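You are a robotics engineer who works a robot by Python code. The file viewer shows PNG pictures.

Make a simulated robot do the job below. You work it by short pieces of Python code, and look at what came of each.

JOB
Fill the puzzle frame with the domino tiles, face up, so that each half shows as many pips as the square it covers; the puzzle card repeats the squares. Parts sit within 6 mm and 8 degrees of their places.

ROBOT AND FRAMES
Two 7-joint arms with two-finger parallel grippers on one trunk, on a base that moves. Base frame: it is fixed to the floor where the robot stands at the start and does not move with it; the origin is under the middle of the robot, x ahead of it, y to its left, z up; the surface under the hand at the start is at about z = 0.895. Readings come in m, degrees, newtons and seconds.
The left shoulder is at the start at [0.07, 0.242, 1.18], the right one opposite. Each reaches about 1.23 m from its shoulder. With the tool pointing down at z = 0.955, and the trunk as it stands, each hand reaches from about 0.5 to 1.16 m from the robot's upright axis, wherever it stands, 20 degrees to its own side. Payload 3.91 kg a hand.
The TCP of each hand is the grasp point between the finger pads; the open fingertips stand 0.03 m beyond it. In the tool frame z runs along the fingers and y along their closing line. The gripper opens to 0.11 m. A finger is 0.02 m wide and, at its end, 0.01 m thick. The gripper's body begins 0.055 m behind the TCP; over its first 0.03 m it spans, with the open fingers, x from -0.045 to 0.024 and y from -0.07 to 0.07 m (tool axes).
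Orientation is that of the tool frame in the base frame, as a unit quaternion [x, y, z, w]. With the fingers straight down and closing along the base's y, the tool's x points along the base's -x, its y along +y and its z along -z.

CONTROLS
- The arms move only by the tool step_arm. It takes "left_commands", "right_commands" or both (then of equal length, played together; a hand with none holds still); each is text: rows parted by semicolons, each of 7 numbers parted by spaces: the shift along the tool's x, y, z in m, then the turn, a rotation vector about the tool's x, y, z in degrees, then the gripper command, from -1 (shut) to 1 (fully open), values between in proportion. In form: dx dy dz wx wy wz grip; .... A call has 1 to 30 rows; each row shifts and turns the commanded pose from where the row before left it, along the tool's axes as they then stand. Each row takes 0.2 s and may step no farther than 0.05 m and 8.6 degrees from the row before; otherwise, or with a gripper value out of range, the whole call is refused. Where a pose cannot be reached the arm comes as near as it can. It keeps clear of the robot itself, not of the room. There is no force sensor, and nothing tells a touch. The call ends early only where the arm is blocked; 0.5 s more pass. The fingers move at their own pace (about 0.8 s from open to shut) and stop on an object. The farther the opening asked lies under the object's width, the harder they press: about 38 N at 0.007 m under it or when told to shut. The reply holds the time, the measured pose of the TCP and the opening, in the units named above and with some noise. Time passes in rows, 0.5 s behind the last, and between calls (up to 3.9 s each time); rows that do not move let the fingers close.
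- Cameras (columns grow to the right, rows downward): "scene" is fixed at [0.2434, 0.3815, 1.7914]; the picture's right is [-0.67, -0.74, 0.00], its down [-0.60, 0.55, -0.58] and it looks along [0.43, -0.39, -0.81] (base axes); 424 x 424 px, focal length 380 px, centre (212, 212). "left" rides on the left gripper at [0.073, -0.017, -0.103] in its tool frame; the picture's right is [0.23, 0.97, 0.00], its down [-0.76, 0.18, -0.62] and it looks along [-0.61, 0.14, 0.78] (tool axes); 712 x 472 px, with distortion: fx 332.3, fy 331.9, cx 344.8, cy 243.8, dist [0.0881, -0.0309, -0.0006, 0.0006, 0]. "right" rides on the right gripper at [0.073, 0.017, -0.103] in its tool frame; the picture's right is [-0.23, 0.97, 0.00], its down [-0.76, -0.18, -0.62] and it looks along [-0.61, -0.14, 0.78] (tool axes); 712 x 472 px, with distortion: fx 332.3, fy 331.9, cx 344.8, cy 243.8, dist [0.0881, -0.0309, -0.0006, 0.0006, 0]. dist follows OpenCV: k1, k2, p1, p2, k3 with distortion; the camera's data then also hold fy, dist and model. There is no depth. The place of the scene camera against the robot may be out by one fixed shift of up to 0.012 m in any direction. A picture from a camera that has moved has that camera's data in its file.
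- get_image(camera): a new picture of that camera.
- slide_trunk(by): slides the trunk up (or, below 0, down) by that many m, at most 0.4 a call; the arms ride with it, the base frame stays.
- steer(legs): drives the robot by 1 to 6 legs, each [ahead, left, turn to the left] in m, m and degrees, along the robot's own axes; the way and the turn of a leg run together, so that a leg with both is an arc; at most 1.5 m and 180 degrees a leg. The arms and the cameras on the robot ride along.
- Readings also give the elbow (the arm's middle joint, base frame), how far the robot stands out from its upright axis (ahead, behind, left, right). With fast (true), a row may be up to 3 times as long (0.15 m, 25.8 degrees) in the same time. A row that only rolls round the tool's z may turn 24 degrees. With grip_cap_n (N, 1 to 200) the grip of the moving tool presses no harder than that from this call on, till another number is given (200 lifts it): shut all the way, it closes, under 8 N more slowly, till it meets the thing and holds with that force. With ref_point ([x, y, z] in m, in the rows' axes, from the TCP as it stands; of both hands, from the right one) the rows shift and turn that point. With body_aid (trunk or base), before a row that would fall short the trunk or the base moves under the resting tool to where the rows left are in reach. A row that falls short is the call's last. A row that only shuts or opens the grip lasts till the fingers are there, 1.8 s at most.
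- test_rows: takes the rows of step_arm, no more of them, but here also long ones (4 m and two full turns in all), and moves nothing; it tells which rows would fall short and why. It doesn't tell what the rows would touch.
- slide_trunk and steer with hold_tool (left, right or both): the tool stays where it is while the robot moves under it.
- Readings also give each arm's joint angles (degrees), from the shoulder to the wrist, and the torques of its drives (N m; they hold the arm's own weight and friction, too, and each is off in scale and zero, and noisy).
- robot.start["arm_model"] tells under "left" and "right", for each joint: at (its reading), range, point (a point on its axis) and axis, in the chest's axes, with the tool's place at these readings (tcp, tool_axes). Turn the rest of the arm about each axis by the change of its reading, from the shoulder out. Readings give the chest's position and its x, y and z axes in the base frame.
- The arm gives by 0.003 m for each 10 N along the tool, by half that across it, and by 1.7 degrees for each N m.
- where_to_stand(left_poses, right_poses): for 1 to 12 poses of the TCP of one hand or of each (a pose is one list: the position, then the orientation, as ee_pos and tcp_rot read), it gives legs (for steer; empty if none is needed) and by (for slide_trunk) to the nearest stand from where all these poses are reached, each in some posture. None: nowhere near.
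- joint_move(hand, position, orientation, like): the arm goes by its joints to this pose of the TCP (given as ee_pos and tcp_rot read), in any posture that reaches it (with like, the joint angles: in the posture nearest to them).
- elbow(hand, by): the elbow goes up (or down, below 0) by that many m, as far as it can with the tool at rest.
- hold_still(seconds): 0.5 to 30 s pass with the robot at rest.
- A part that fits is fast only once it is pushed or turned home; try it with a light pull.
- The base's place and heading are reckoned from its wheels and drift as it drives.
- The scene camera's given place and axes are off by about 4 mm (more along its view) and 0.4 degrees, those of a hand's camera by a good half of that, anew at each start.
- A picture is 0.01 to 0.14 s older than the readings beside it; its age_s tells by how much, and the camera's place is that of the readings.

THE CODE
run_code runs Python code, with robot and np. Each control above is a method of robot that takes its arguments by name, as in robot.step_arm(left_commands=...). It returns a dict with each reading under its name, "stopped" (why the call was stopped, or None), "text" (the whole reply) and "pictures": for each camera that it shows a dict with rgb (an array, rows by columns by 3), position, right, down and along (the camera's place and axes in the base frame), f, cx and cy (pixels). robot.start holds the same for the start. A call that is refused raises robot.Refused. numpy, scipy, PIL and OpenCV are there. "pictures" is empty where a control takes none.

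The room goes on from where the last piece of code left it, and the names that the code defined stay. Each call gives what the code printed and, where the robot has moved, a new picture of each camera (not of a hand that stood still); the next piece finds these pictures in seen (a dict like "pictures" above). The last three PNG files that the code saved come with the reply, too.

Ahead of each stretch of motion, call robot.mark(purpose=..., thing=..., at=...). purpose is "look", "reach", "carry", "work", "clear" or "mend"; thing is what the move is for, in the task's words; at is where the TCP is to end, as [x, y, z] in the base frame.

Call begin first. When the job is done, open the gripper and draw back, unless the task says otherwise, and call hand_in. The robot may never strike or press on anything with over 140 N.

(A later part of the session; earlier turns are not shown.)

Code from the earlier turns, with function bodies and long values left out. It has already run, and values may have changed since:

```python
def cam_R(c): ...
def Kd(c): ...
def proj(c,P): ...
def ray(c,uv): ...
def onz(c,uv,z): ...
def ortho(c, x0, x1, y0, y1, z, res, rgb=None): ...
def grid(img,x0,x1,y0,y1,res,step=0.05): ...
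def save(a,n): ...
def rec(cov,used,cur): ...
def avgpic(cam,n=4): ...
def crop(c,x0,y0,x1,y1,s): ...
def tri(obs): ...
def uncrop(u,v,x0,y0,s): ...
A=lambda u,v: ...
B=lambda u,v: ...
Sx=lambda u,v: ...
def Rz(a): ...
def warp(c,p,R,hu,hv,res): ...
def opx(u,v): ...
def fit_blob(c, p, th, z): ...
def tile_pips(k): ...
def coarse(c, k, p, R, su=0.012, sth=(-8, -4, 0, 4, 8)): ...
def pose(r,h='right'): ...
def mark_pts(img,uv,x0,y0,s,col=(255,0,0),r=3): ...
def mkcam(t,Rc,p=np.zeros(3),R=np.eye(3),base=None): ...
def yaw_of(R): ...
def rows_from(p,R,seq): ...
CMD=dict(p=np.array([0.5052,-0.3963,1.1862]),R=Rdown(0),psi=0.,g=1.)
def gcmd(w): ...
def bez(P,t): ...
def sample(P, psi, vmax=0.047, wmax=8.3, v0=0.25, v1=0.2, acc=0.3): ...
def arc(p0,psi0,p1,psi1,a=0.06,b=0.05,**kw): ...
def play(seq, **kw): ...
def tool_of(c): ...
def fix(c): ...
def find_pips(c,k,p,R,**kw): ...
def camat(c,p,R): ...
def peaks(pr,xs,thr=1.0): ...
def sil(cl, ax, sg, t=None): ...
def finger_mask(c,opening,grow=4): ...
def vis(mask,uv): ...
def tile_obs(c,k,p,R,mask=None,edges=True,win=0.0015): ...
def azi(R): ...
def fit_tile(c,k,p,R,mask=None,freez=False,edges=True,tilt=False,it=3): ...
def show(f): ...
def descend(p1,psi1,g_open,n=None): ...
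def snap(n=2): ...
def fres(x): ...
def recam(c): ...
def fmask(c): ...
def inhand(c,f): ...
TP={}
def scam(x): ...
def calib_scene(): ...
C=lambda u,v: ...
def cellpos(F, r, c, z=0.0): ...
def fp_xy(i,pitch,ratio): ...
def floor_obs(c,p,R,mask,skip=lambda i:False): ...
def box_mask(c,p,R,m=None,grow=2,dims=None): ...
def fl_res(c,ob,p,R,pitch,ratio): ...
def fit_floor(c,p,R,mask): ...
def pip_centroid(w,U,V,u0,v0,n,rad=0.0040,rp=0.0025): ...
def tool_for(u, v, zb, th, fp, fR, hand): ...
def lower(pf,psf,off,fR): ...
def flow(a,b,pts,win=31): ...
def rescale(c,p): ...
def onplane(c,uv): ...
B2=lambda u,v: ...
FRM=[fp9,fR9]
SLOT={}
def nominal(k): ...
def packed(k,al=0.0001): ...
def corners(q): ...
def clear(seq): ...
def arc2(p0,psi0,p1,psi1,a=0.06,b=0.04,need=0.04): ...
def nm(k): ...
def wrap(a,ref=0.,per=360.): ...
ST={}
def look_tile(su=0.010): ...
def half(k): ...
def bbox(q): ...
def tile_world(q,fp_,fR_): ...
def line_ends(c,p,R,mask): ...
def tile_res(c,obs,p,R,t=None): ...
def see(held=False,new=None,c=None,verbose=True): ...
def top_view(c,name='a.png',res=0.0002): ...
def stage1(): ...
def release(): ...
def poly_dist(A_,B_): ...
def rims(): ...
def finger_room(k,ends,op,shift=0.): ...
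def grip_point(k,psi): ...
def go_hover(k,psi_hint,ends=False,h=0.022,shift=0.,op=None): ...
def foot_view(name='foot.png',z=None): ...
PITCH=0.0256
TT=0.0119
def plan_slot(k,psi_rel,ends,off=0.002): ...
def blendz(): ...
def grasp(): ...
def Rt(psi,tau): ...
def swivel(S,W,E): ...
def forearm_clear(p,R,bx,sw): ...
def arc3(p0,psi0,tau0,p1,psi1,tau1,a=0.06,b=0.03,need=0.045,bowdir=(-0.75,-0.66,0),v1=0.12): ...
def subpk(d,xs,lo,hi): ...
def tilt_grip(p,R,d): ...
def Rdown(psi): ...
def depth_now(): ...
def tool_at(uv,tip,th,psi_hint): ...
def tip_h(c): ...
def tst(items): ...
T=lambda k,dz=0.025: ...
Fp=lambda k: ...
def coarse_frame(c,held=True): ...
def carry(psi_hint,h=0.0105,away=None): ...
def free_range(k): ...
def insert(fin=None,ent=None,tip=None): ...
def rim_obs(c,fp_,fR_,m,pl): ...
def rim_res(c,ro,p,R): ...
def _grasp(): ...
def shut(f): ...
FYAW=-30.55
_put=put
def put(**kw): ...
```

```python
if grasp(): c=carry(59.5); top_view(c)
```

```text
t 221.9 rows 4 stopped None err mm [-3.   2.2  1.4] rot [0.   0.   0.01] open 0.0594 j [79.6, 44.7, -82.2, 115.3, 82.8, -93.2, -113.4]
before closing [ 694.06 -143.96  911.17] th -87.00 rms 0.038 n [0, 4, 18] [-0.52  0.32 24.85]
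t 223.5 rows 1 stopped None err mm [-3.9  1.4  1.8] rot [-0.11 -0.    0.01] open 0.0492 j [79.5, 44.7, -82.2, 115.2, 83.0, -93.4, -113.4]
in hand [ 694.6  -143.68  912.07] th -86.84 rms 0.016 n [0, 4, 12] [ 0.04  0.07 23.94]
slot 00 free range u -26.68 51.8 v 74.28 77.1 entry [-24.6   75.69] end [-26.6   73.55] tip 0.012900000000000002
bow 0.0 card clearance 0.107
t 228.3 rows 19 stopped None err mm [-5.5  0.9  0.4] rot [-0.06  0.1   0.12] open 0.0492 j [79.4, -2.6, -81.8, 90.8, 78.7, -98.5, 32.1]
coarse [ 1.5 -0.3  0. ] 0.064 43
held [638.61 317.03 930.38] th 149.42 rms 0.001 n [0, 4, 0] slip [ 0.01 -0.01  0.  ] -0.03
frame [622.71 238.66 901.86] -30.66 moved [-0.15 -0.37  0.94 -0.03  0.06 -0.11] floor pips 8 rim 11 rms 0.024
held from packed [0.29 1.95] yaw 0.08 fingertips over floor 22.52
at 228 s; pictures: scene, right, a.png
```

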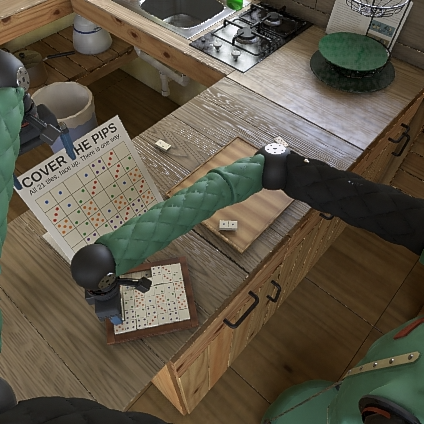

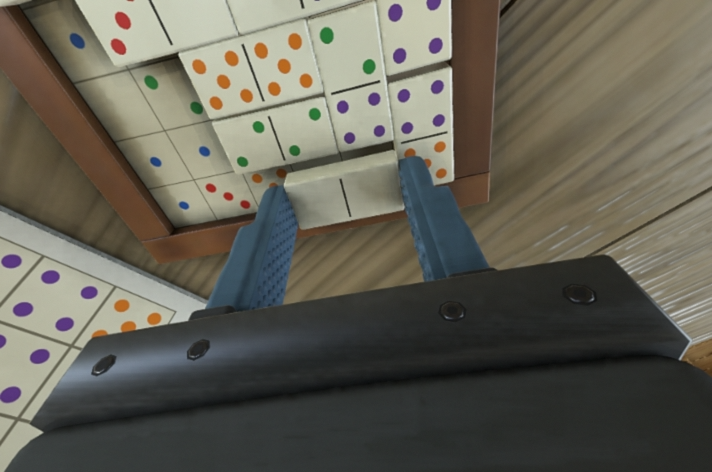

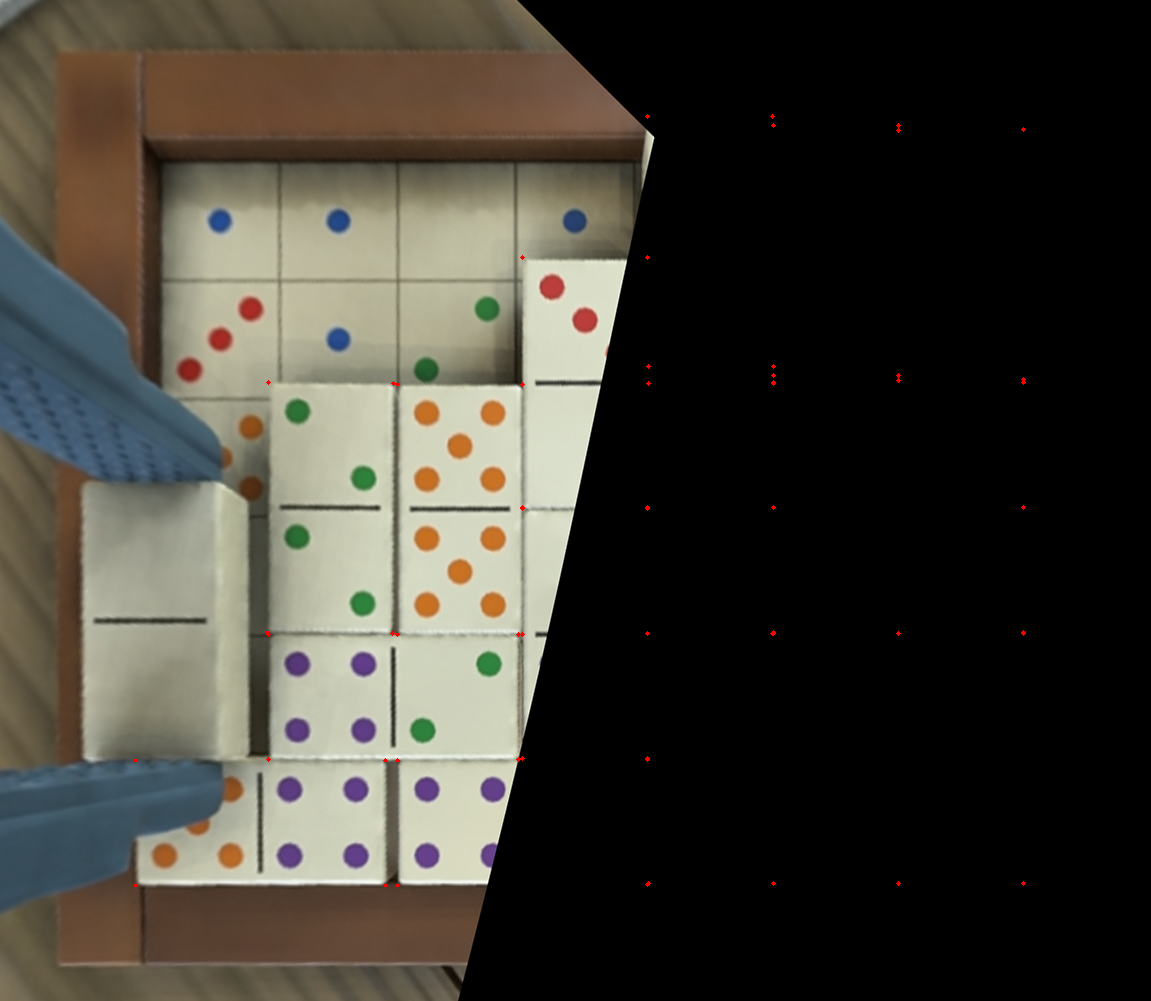

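```python
def insert(fin=None,ent=None,tip=None):
    k=ST['k']; e_,f_,t_=plan_slot(k,CMD['psi']-azi(FRM[1]),ST['ends'])
    fin=f_ if fin is None else np.array(fin); ent=e_ if ent is None else np.array(ent); tip=tip or t_
    cells=SLOT[k]['cells']; last=np.array([any(r_==0 for r_,c_ in cells),any(c_==0 for r_,c_ in cells)]); lo,hi=free_range(k)
    T_=lambda uv,t:tool_at(uv,t,SLOT[k]['th'],CMD['psi']); g=CMD['g']; below=TT-depth_now()
    if last.any():
        e1=np.where(last,lo+0.0026,ent); fin=np.where(last,np.minimum(lo+0.0005,hi-0.0028),fin); e2=np.where(last,fin,(ent+fin)/2)
        now=tip_h(ST['c'])-below
        seq=[(*T_(e1,below+max(0.0135,(now+0.0105)/2)),g),(*T_(e1,below+0.0103),g),(*T_((e1+e2)/2,below+0.0099),g),(*T_(e2,below+0.0096),g)]
        if tip<0.011: seq.append((*T_((e2+fin)/2,tip+0.002),g))
        seq.append((*T_(fin,tip),g))
    else:
        pe,psi=T_(ent,tip); pf,_=T_(fin,tip); dz=CMD['p'][2]-pf[2]; up=np.array([0,0,dz])
        seq=[(pe+up*0.72,psi,g),(pe+up*0.35,psi,g),(pe+up*0.08,psi,g),((pe+pf)/2,psi,g),(pf,psi,g)]
    play(seq); ST['fin']=fin; ST['tip']=tip
    c=see(held=True); q=ST['q']; h=tip_h(c); gap=np.array([3*PITCH,3.5*PITCH])-bbox(q)[1]; print('tip',round(h*1000,2),'gap to far walls',(gap*1000).round(2))
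    return np.abs(q[:2]-fin).max()<0.0021 and abs(h-tip)<0.0016 and abs(wrap(q[2],0,90))<1.5 and gap.min()>0.0007
if put(): c,f=go_hover('12',12)
```

```text
slot 00 free range u -26.94 51.8 v 74.2 77.1 entry [-24.6   75.65] end [-26.6   73.55] tip 0.012900000000000002
t 229.6 rows 5 stopped None err mm [-4.2  1.3  1.9] rot [-0.06  0.1   0.14] open 0.0492 j [78.8, -2.4, -82.3, 90.9, 78.1, -98.1, 32.1]
held [636.9  316.54 920.11] th 149.40 rms 0.001 n [0, 4, 0] slip [ 0. -0.  0.] 0.01
frame [622.13 239.14 901.26] -30.67 moved [ 0.19  0.1   0.06 -0.   -0.03 -0.07] floor pips 7 rim 11 rms 0.021
held from packed [-0.19  0.54] yaw 0.08 fingertips over floor 12.84
tip 12.84 gap to far walls [78.57  2.98]
t 230.4 rows 1 stopped None err mm [-3.3  1.7  1. ] rot [-0.11  0.2   0.14] open 0.0591 j [78.7, -2.5, -82.2, 90.8, 78.2, -98.1, 32.0]
frame [621.63 239.13 901.36] -30.68 moved [-0.5  -0.01  0.09 -0.03 -0.13 -0.  ] floor pips 7 rim 10 rms 0.021
   00 from packed [-0.05  1.18] yaw 0.04 change [ 0.13  0.64 -0.04] n 5 rms 0.007
free fit: top over floor 12.23 tilt [-0.1 -0. ] [0, 4, 0]
bow 0.14 card clearance 0.045
t 234.6 rows 18 stopped None err mm [-3.6  2.2  2.8] rot [-0.11 -0.01  0.17] open 0.0349 j [84.1, 20.1, -79.7, 58.8, 80.5, -93.6, 25.9]
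12 match 0.94 [1017.45 -120.05  903.64] th -169.41 rms 0.024 n [3, 4, 18] shift [-1.6 -0.9 -1.4]
at 235 s; pictures: scene, right, rel.png
```

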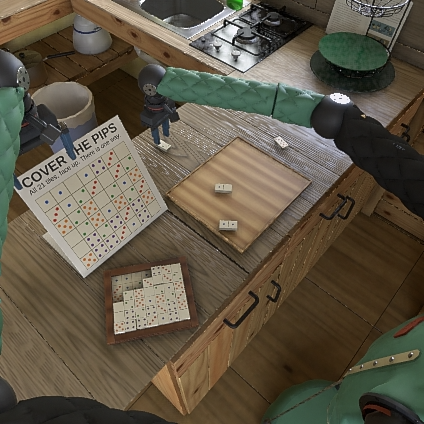

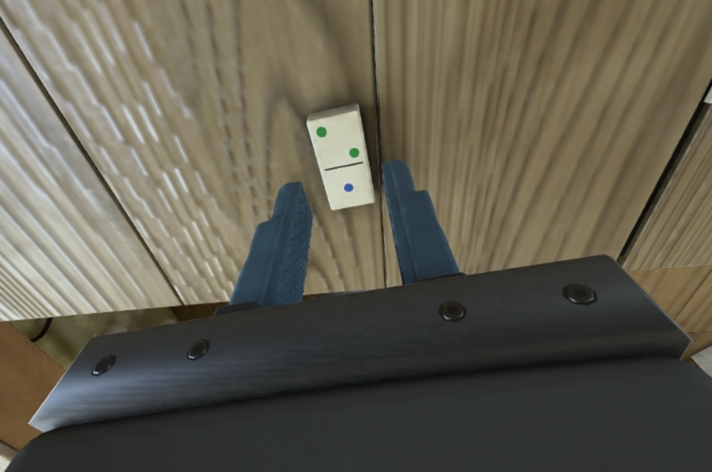

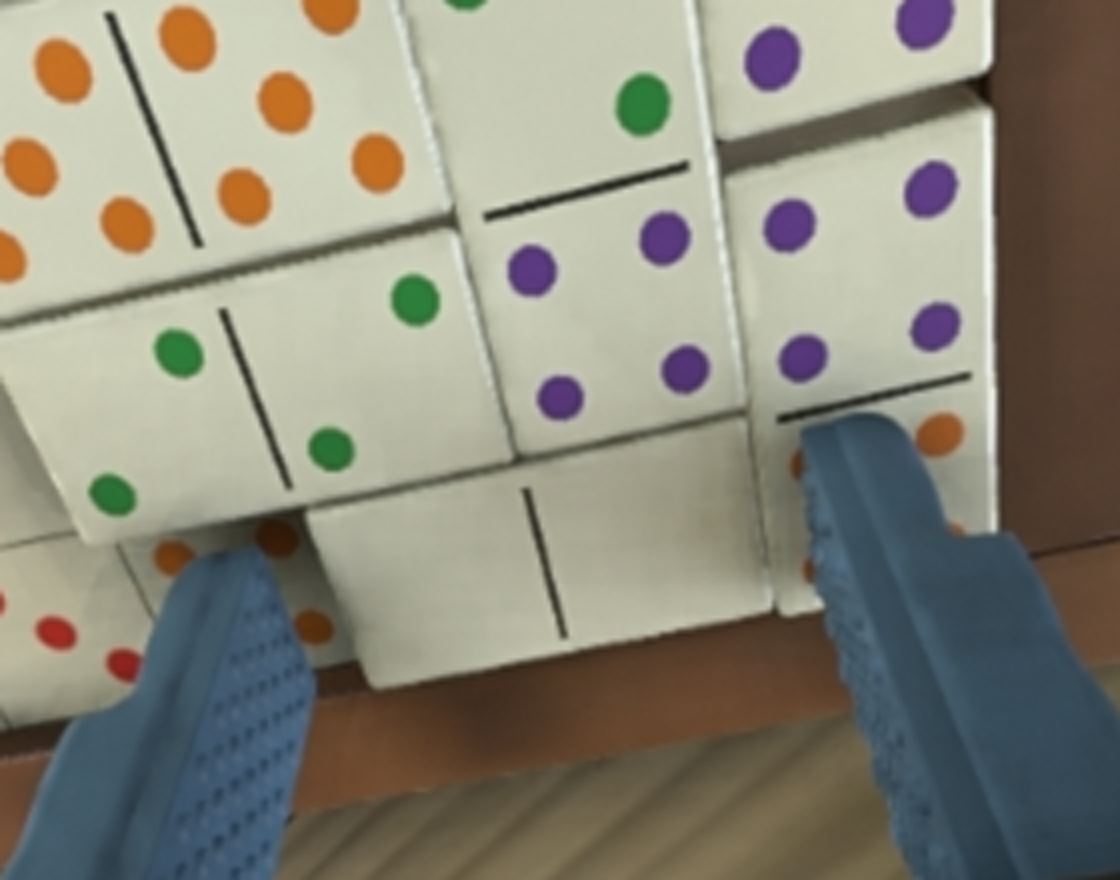

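```python
TP['12'][0][2]=0.9038
if _grasp(): c=carry(59.5)
```

```text
t 235.9 rows 4 stopped None err mm [-1.9  1.7  2.4] rot [-0.23 -0.02 -0.04] open 0.0349 j [82.3, 20.3, -79.7, 59.2, 79.4, -92.2, 27.2]
before closing [1018.55 -120.06  904.07] th -169.16 rms 0.030 n [3, 4, 17] [-1.08 -0.21 24.53]
t 237.3 rows 1 stopped None err mm [-1.9  1.3  2.5] rot [-0.23 -0.02 -0.04] open 0.0243 j [82.3, 20.3, -79.6, 59.2, 79.3, -92.3, 27.2]
in hand [1018.63 -119.82  904.45] th -169.19 rms 0.026 n [3, 4, 10] [-1.200e+00  1.000e-02  2.415e+01]
slot 12 free range u 36.16 64.3 v 35.62 64.6 entry [38.16 37.9 ] end [36.15 35.9 ] tip 0.012900000000000002
bow 0.12 card clearance 0.044
t 241.0 rows 16 stopped None err mm [-4.   2.9  1.2] rot [-0.24 -0.27  0.1 ] open 0.0243 j [81.8, 4.2, -83.9, 93.6, 81.3, -95.8, 29.1]
coarse [-0.5 -0.9  0. ] 0.077 49
held [673.89 252.42 930.45] th -120.53 rms 0.022 n [3, 4, 0] slip [0.02 0.02 0.  ] 0.02
frame [620.96 237.93 901.63] -30.48 moved [-0.27 -0.38  0.43  0.09  0.16  0.07] floor pips 1 rim 4 rms 0.020
   34 from packed [ 0.11 -0.13] yaw -0.02 change [ 0.28  0.12 -0.04] n 11 rms 0.023
   45 from packed [0.14 2.18] yaw -0.09 change [ 0.34  0.01 -0.14] n 14 rms 0.022
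   24 from packed [0.14 0.64] yaw -0.15 change [ 0.28  0.06 -0.08] n 11 rms 0.016
   00 from packed [0.22 1.05] yaw 0.17 change [ 0.28 -0.13  0.13] n 5 rms 0.011
held from packed [2.02 3.44] yaw -0.05 fingertips over floor 23.1
at 241 s; pictures: scene, right
```

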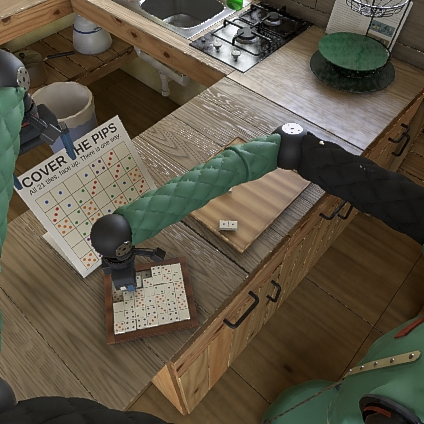

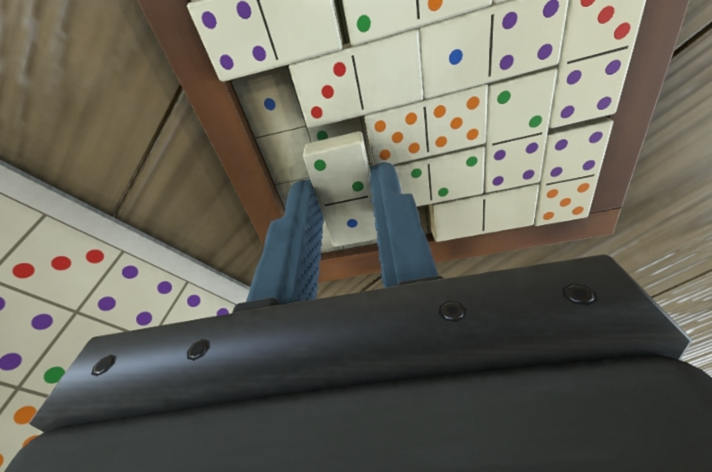

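```python
if put(fin=(0.0364,0.0361)): c,f=go_hover('35',78,ends=True)
```

```text
slot 12 free range u 36.4 64.3 v 35.61 64.6 entry [38.4 37.9] end [36.15 35.9 ] tip 0.012900000000000002
t 242.0 rows 5 stopped None err mm [-2.2  0.5  0.8] rot [-0.14 -0.21  0.09] open 0.0243 j [81.1, 4.4, -84.4, 93.9, 80.6, -95.3, 29.2]
held [671.13 251.19 919.96] th -120.51 rms 0.022 n [3, 4, 0] slip [-0. -0.  0.] 0.01
frame [620.11 238.16 901.56] -30.37 moved [-1.28 -0.45  0.23 -0.09  0.1   0.15] floor pips 1 rim 6 rms 0.018
held from packed [1.21 1.09] yaw -0.14 fingertips over floor 12.78
tip 12.78 gap to far walls [26.88 27.58]
t 242.6 rows 1 stopped None err mm [-3.7  0.9  0.5] rot [-0.14 -0.21  0.09] open 0.0342 j [81.1, 4.4, -84.3, 94.0, 80.7, -95.4, 29.3]
frame [621.22 238.2  901.23] -30.47 moved [ 1.11  0.04 -0.34  0.05 -0.02 -0.1 ] floor pips 3 rim 7 rms 0.019
   00 from packed [0.07 1.  ] yaw -0.08 change [-0.16 -0.26 -0.07] n 5 rms 0.008
   12 from packed [0.28 0.63] yaw -0.25 change [-0.92 -0.46 -0.11] n 8 rms 0.019
free fit: top over floor 12.09 tilt [-0.4 -0. ] [3, 4, 0]
bow 0.0 card clearance 0.082
t 247.3 rows 18 stopped None err mm [-4.6  3.7  1.7] rot [-0.03 -0.32 -0.  ] open 0.0591 j [79.0, 63.0, -78.3, 104.0, 85.0, -92.4, -37.5]
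35 match 0.87 [ 764.18 -418.49  904.54] th 167.90 rms 0.029 n [8, 4, 18] shift [ 1.1 -1.6 -0.5]
at 247 s; pictures: scene, right, rel.png
```

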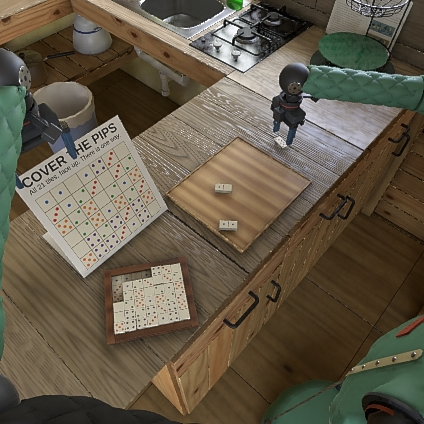

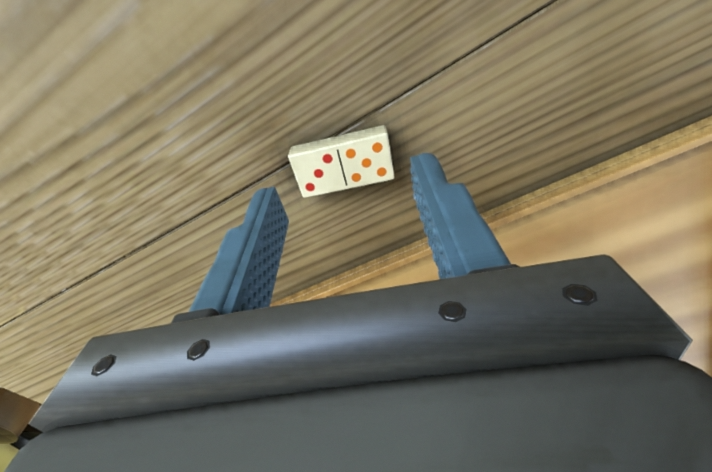

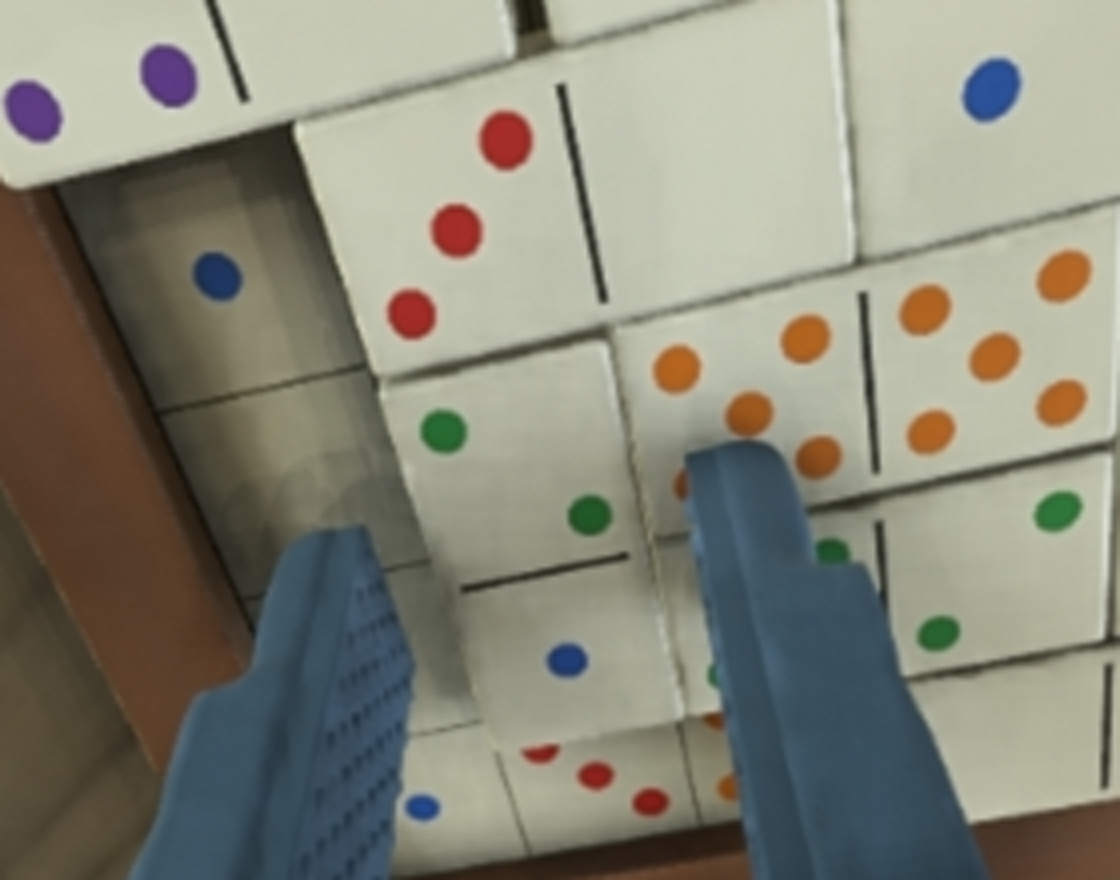

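```python
if grasp(): c=carry(59.5); top_view(c)
```

```text
t 248.4 rows 4 stopped None err mm [-3.8  2.4  1.1] rot [ 0.04 -0.41 -0.08] open 0.0591 j [77.6, 62.8, -79.6, 103.3, 83.8, -90.1, -37.9]
before closing [ 762.88 -418.02  904.68] th 167.92 rms 0.026 n [8, 4, 18] [-0.19  1.37 25.04]
t 249.7 rows 1 stopped None err mm [-3.4  2.1  1.5] rot [ 0.16 -0.02 -0.08] open 0.0493 j [77.6, 62.8, -79.5, 103.1, 84.1, -90.2, -38.1]
in hand [ 764.21 -418.3   904.55] th 167.93 rms 0.027 n [8, 4, 12] [-1.900e-01  1.000e-02  2.517e+01]
slot 35 free range u 23.49 51.8 v 74.12 77.1 entry [25.6  75.61] end [23.6  73.55] tip 0.012900000000000002
bow 0.0 card clearance 0.07
t 254.5 rows 19 stopped None err mm [-5.4  1.6  2.9] rot [-0.04 -0.16 -0.08] open 0.0493 j [82.1, 0.1, -83.9, 88.5, 81.1, -95.6, 28.0]
coarse [ 0.1 -1.8  0. ] 0.063 34
held [681.73 290.73 929.57] th 149.47 rms 0.033 n [8, 4, 0] slip [ 0. -0.  0.] 0.02
frame [621.42 237.88 899.47] -30.45 moved [ 0.07  1.05 -1.87 -0.01  0.17  0.1 ] floor pips 1 rim 6 rms 0.019
held from packed [1.53 2.52] yaw -0.08 fingertips over floor 25.46
at 255 s; pictures: scene, right, a.png
```

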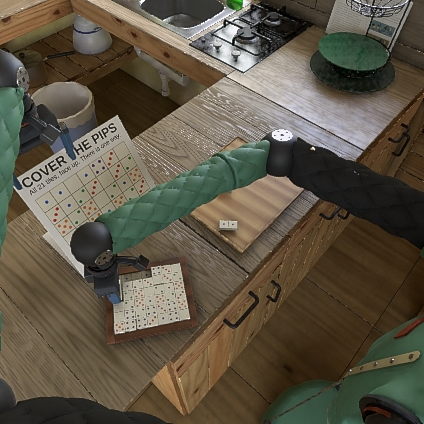

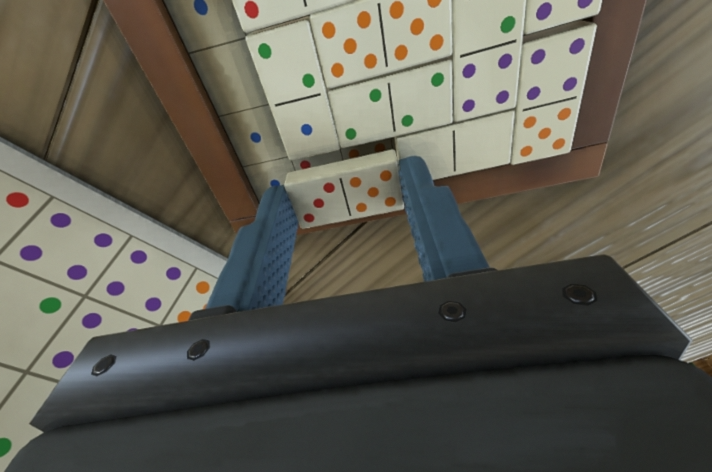

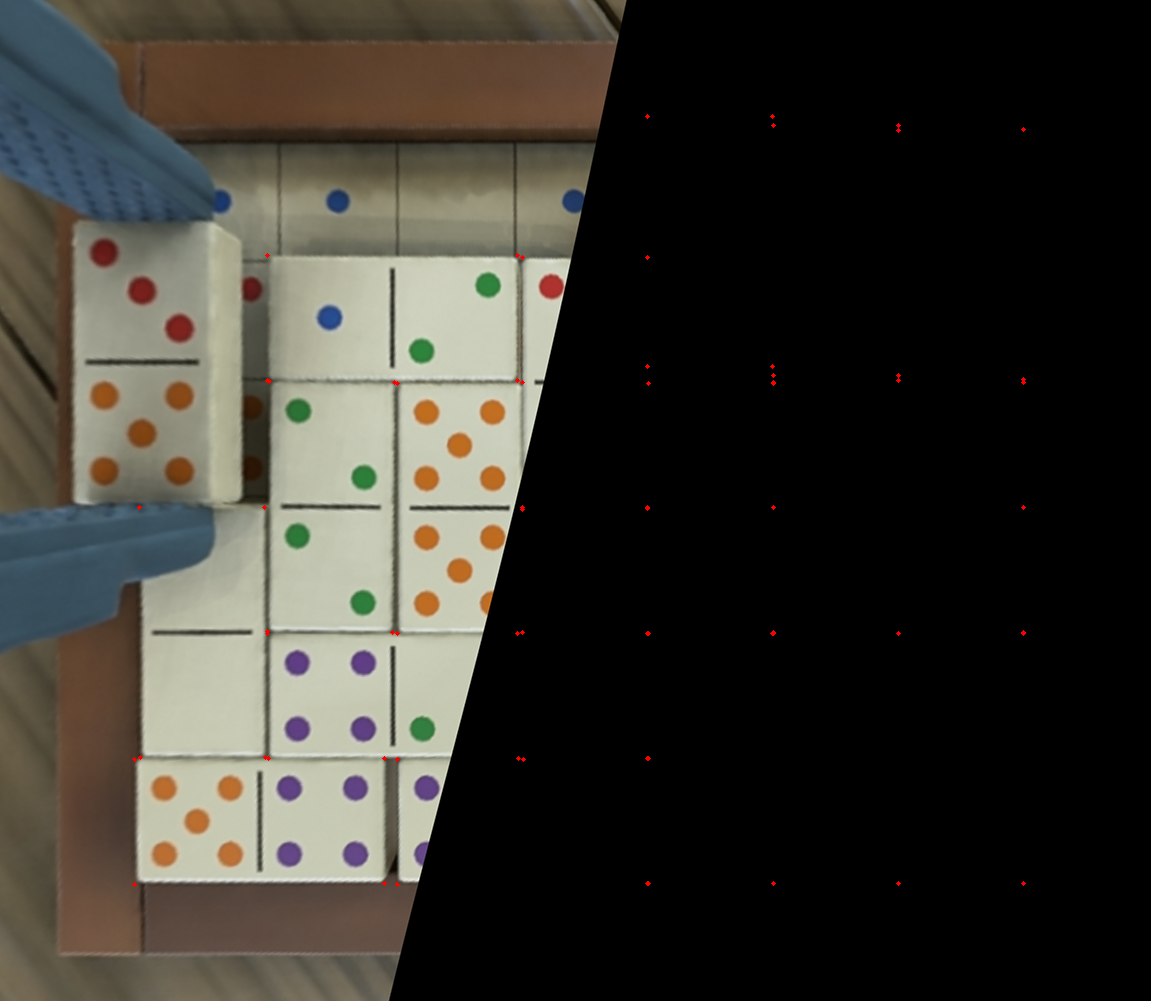

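```python
if put(fin=(0.0238,0.0743)): c,f=go_hover('01',133,ends=True)
```

```text
slot 35 free range u 23.61 51.8 v 74.15 77.1 entry [25.61 75.63] end [23.6  73.55] tip 0.012900000000000002
t 255.8 rows 5 stopped None err mm [-4.9  2.2  1.9] rot [-0.04 -0.16 -0.11] open 0.0493 j [81.3, 0.2, -84.4, 88.6, 80.3, -95.1, 28.1]
held [679.6  290.23 918.33] th 149.49 rms 0.034 n [8, 4, 0] slip [ 0. -0.  0.] -0.01
frame [621.79 237.69 900.9 ] -30.39 moved [ 0.46 -0.61  0.12  0.05  0.2   0.11] floor pips 2 rim 6 rms 0.020
   00 from packed [-0.2  1.1] yaw -0.0 change [-0.39  0.   -0.13] n 4 rms 0.011
held from packed [-0.41  0.98] yaw -0.12 fingertips over floor 12.93
tip 12.93 gap to far walls [28.59  2.52]
t 256.4 rows 1 stopped None err mm [-5.2  1.7  2.3] rot [-0.14 -0.21 -0.11] open 0.059 j [81.4, 0.2, -84.4, 88.7, 80.4, -95.2, 28.2]
frame [622.07 238.33 900.49] -30.43 moved [ 0.28  0.65 -0.4   0.03 -0.06 -0.04] floor pips 2 rim 6 rms 0.021
   35 from packed [-0.19  0.61] yaw -0.0 change [ 0.22 -0.36  0.12] n 13 rms 0.031
free fit: top over floor 12.15 tilt [-0.2  0.6] [8, 4, 0]
bow 0.0 card clearance 0.07
t 260.0 rows 13 stopped None err mm [-3.   1.9  0.7] rot [ 0.21 -0.09  0.34] open 0.059 j [82.9, 41.5, -82.6, 107.5, 85.1, -93.6, -67.7]
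01 match 0.79 [ 749.1  -137.69  910.86] th 42.54 rms 0.026 n [1, 4, 18] shift [-2.7 -0.6  0.1]
at 260 s; pictures: scene, right, rel.png
```

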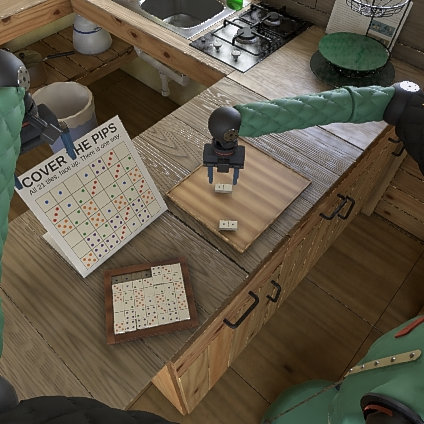

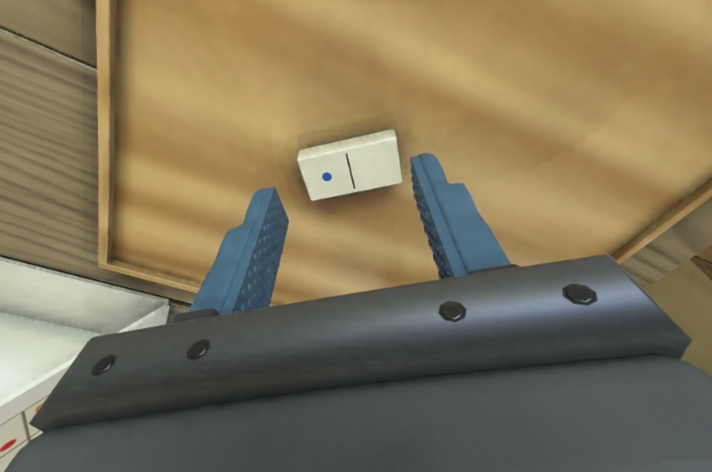

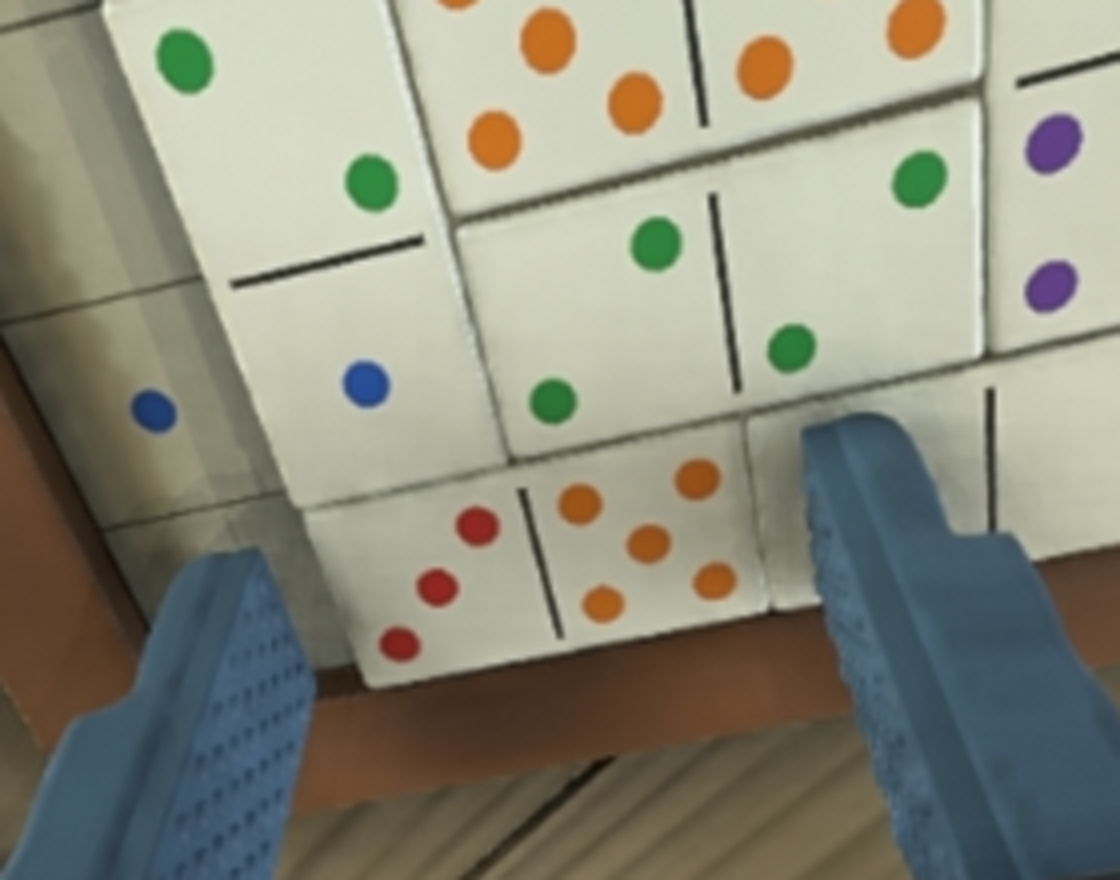

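```python
if grasp(): c=carry(-30.5); top_view(c)
```

```text
t 261.2 rows 4 stopped None err mm [-3.   3.   1.8] rot [0.26 0.01 0.18] open 0.059 j [81.1, 41.6, -83.3, 107.6, 83.4, -92.3, -67.2]
before closing [ 748.43 -138.48  910.08] th 42.83 rms 0.040 n [1, 4, 18] [ 0.12  1.03 25.7 ]
t 262.4 rows 1 stopped None err mm [-2.9  3.   1.9] rot [-0.2  -0.16  0.08] open 0.0492 j [81.2, 41.5, -83.4, 107.6, 83.1, -92.5, -67.1]
in hand [ 749.59 -138.4   910.92] th 42.50 rms 0.018 n [1, 4, 12] [ 0.85  0.12 24.87]
slot 01 free range u 61.44 64.3 v 10.53 64.6 entry [62.87 12.8 ] end [61.25 10.8 ] tip 0.012900000000000002
bow 0.0 card clearance 0.072
t 268.4 rows 24 stopped None err mm [-3.6  1.1  0.9] rot [-0.14 -0.08  0.03] open 0.0496 j [79.3, 7.4, -81.0, 95.9, 79.4, -98.4, 117.2]
coarse [-0.3 -0.4  0. ] 0.069 43
held [682.13 217.38 929.35] th -120.52 rms 0.023 n [1, 4, 0] slip [-0.02  0.01  0.  ] 0.03
frame [621.19 238.09 901.13] -30.52 moved [-0.06  0.22  0.32 -0.02  0.17  0.03] floor pips 1 rim 4 rms 0.014
held from packed [1.7  2.25] yaw 0.0 fingertips over floor 23.26
at 268 s; pictures: scene, right, a.png
```

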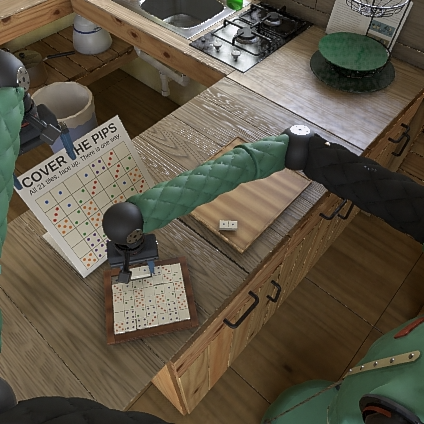

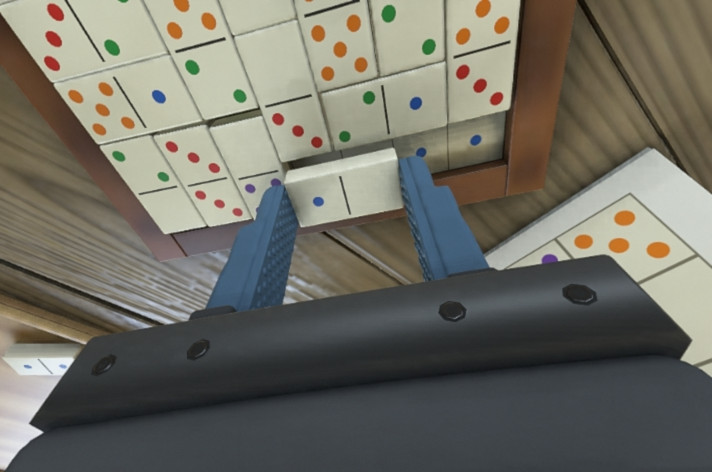

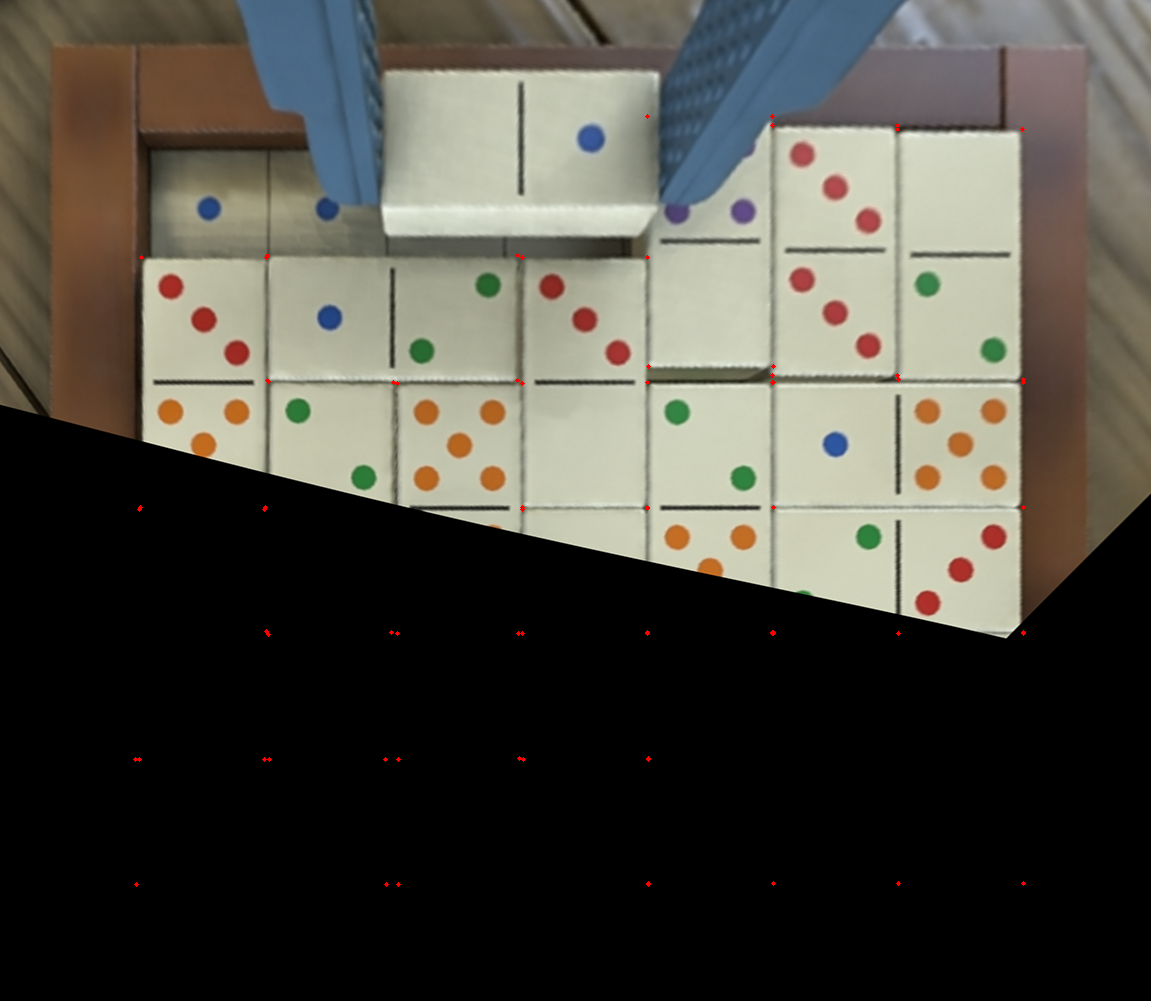

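```python
if put(): c,f=go_hover('11',45,op=0.032,shift=-0.003); foot_view(z=0.907)
```

```text
slot 01 free range u 61.59 64.3 v 10.62 64.6 entry [62.94 12.8 ] end [61.25 10.8 ] tip 0.012900000000000002
t 269.6 rows 5 stopped None err mm [-5.   2.1  1.7] rot [-0.11  0.03  0.04] open 0.0496 j [78.6, 7.7, -81.4, 96.2, 78.7, -98.0, 117.2]
held [679.88 216.29 918.77] th -120.54 rms 0.021 n [1, 4, 0] slip [0.   0.02 0.  ] -0.01
frame [621.12 238.5  901.19] -30.55 moved [-0.25  0.3   0.28 -0.03  0.03 -0.02] floor pips 1 rim 4 rms 0.015
held from packed [ 0.6  -0.11] yaw 0.01 fingertips over floor 12.64
tip 12.64 gap to far walls [ 2.44 53.9 ]
t 270.3 rows 1 stopped None err mm [-5.   1.6  1.6] rot [-0.22  0.06  0.04] open 0.0594 j [78.6, 7.7, -81.4, 96.1, 78.8, -98.0, 117.2]
frame [621.08 238.96 901.12] -30.5 moved [-0.03  0.46 -0.07  0.04 -0.2   0.05] floor pips 1 rim 3 rms 0.015
   01 from packed [1.76 0.04] yaw -0.31 change [ 1.15  0.15 -0.32] n 6 rms 0.011
free fit: top over floor 11.98 tilt [-0. -0.] [1, 4, 0]
bow 0.0 card clearance 0.077
t 273.3 rows 13 stopped None err mm [-2.8  0.4  1.2] rot [ 0.24 -0.27 -0.13] open 0.0324 j [79.8, 37.3, -80.5, 119.8, 83.8, -96.5, 36.5]
11 match 0.94 [641.78 -53.41 912.  ] th -135.00 rms 0.024 n [2, 4, 18] shift [-1.3 -0.9  1.2]
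at 273 s; pictures: scene, right, rel.png, foot.png
```

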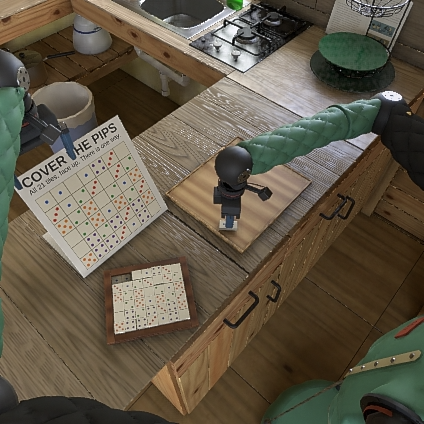

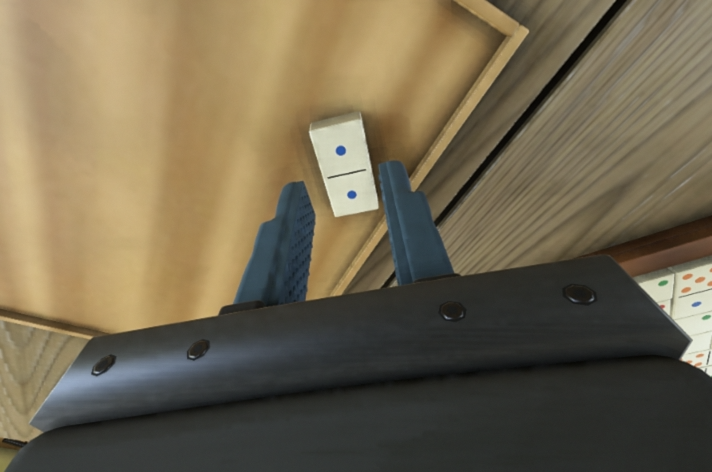

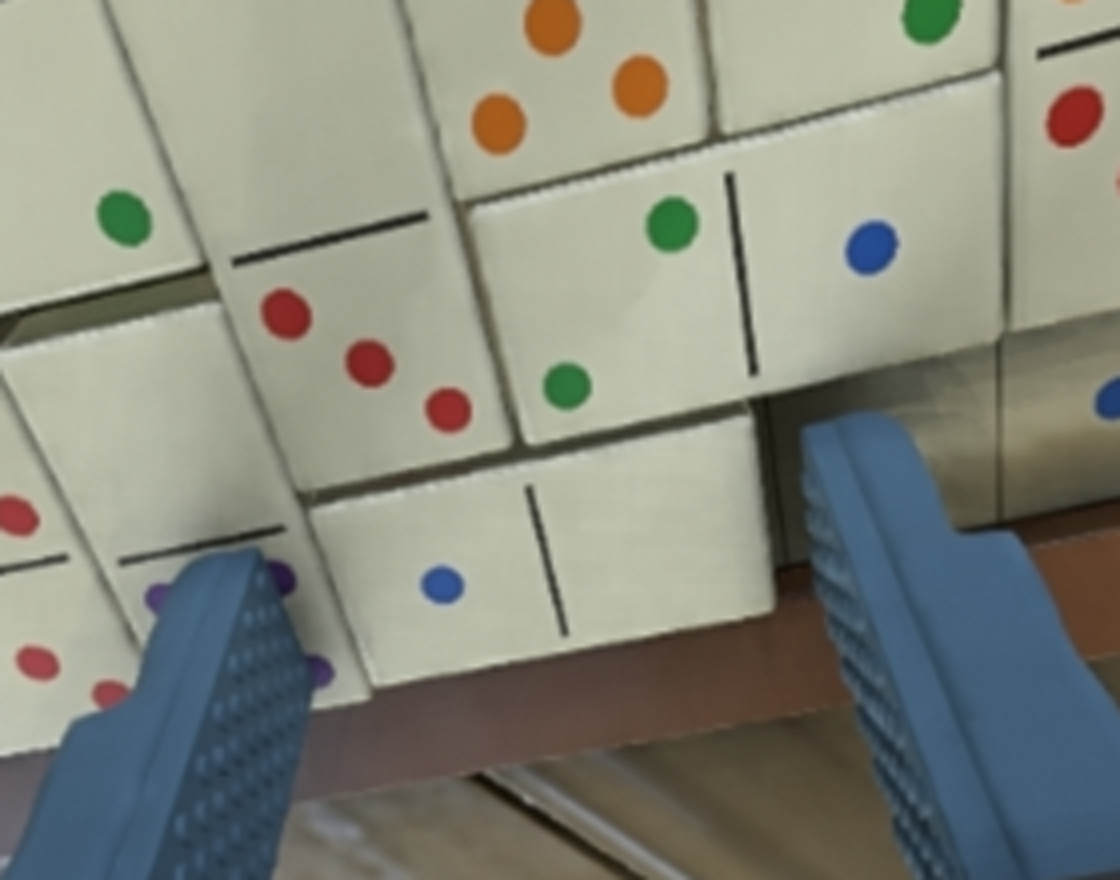

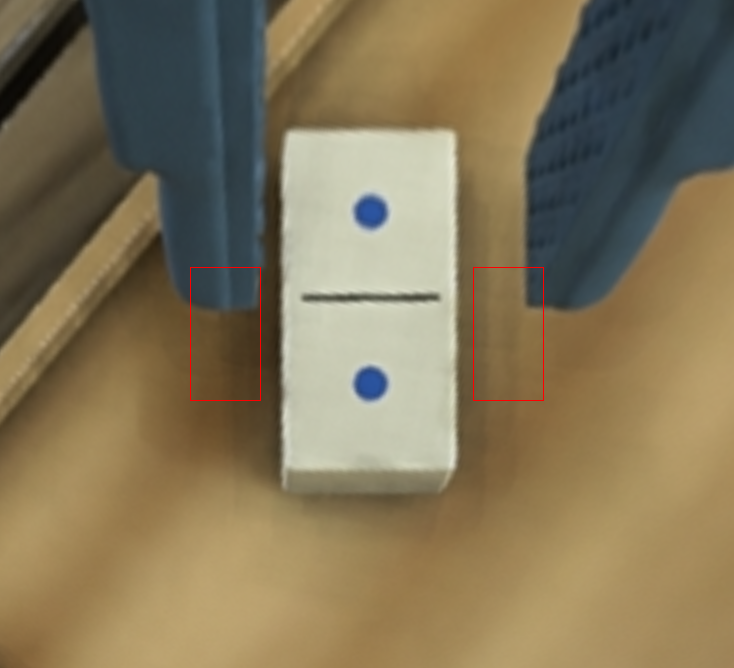

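```python
if grasp(): c=carry(59.5); top_view(c)
```

```text
t 274.4 rows 4 stopped None err mm [-4.5  1.6  0.6] rot [ 0.19 -0.17  0.39] open 0.0324 j [78.0, 37.4, -81.6, 119.8, 81.6, -95.3, 35.8]
before closing [641.89 -53.79 911.76] th -135.34 rms 0.022 n [2, 4, 16] [-2.8  -0.35 24.59]
t 275.4 rows 1 stopped None err mm [-4.4  1.4  1.1] rot [0.   0.   0.29] open 0.0244 j [78.1, 37.4, -81.6, 119.7, 81.8, -95.5, 35.8]
in hand [641.43 -53.8  911.81] th -135.17 rms 0.017 n [2, 4, 10] [-2.48 -0.04 24.54]
slot 11 free range u 61.62 64.3 v 60.91 64.6 entry [62.96 62.75] end [61.25 61.  ] tip 0.012900000000000002
bow 0.0 card clearance 0.049
t 277.9 rows 11 stopped None err mm [-5.   0.9 -0.6] rot [-0.1  -0.06  0.13] open 0.0244 j [82.0, 3.2, -83.7, 88.9, 81.2, -95.5, 25.0]
coarse [0.6 2.  0. ] 0.088 44
held [707.44 260.46 929.84] th -120.54 rms 0.018 n [2, 4, 0] slip [0.01 0.01 0.  ] 0.01
frame [625.79 237.84 902.87] -30.99 moved [ 3.89 -2.54  1.89  0.06 -0.13 -0.44] floor pips 1 rim 0 rms 0.092
   34 from packed [-4.24 -1.37] yaw 0.33 change [-4.22 -0.99  0.25] n 1 rms 0.005
   45 from packed [-4.62  0.92] yaw 0.39 change [-4.56 -0.99  0.28] n 14 rms 0.017
   24 from packed [-4.42 -0.44] yaw 0.45 change [-4.32 -0.87  0.32] n 11 rms 0.017
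   03 from packed [-4.13 -0.6 ] yaw 0.16 change [-4.16 -0.5   0.16] n 3 rms 0.013
   55 from packed [-4.34 -0.98] yaw 0.47 change [-4.35 -0.84  0.44] n 15 rms 0.025
   22 from packed [-4.29 -0.32] yaw -0.09 change [-4.56 -0.91  0.4 ] n 9 rms 0.021
   00 from packed [-4.68  1.09] yaw 0.2 change [-4.52 -0.    0.26] n 4 rms 0.008
   12 from packed [-4.04  0.15] yaw 0.24 change [-4.41 -0.59  0.45] n 8 rms 0.014
   35 from packed [-4.71 -0.  ] yaw 0.24 change [-4.73 -0.81  0.37] n 10 rms 0.023
   01 from packed [-2.38 -0.28] yaw -0.07 change [-4.14 -0.33  0.24] n 6 rms 0.007
held from packed [-2.86  0.49] yaw 0.46 fingertips over floor 21.3
at 278 s; pictures: scene, right, a.png
```

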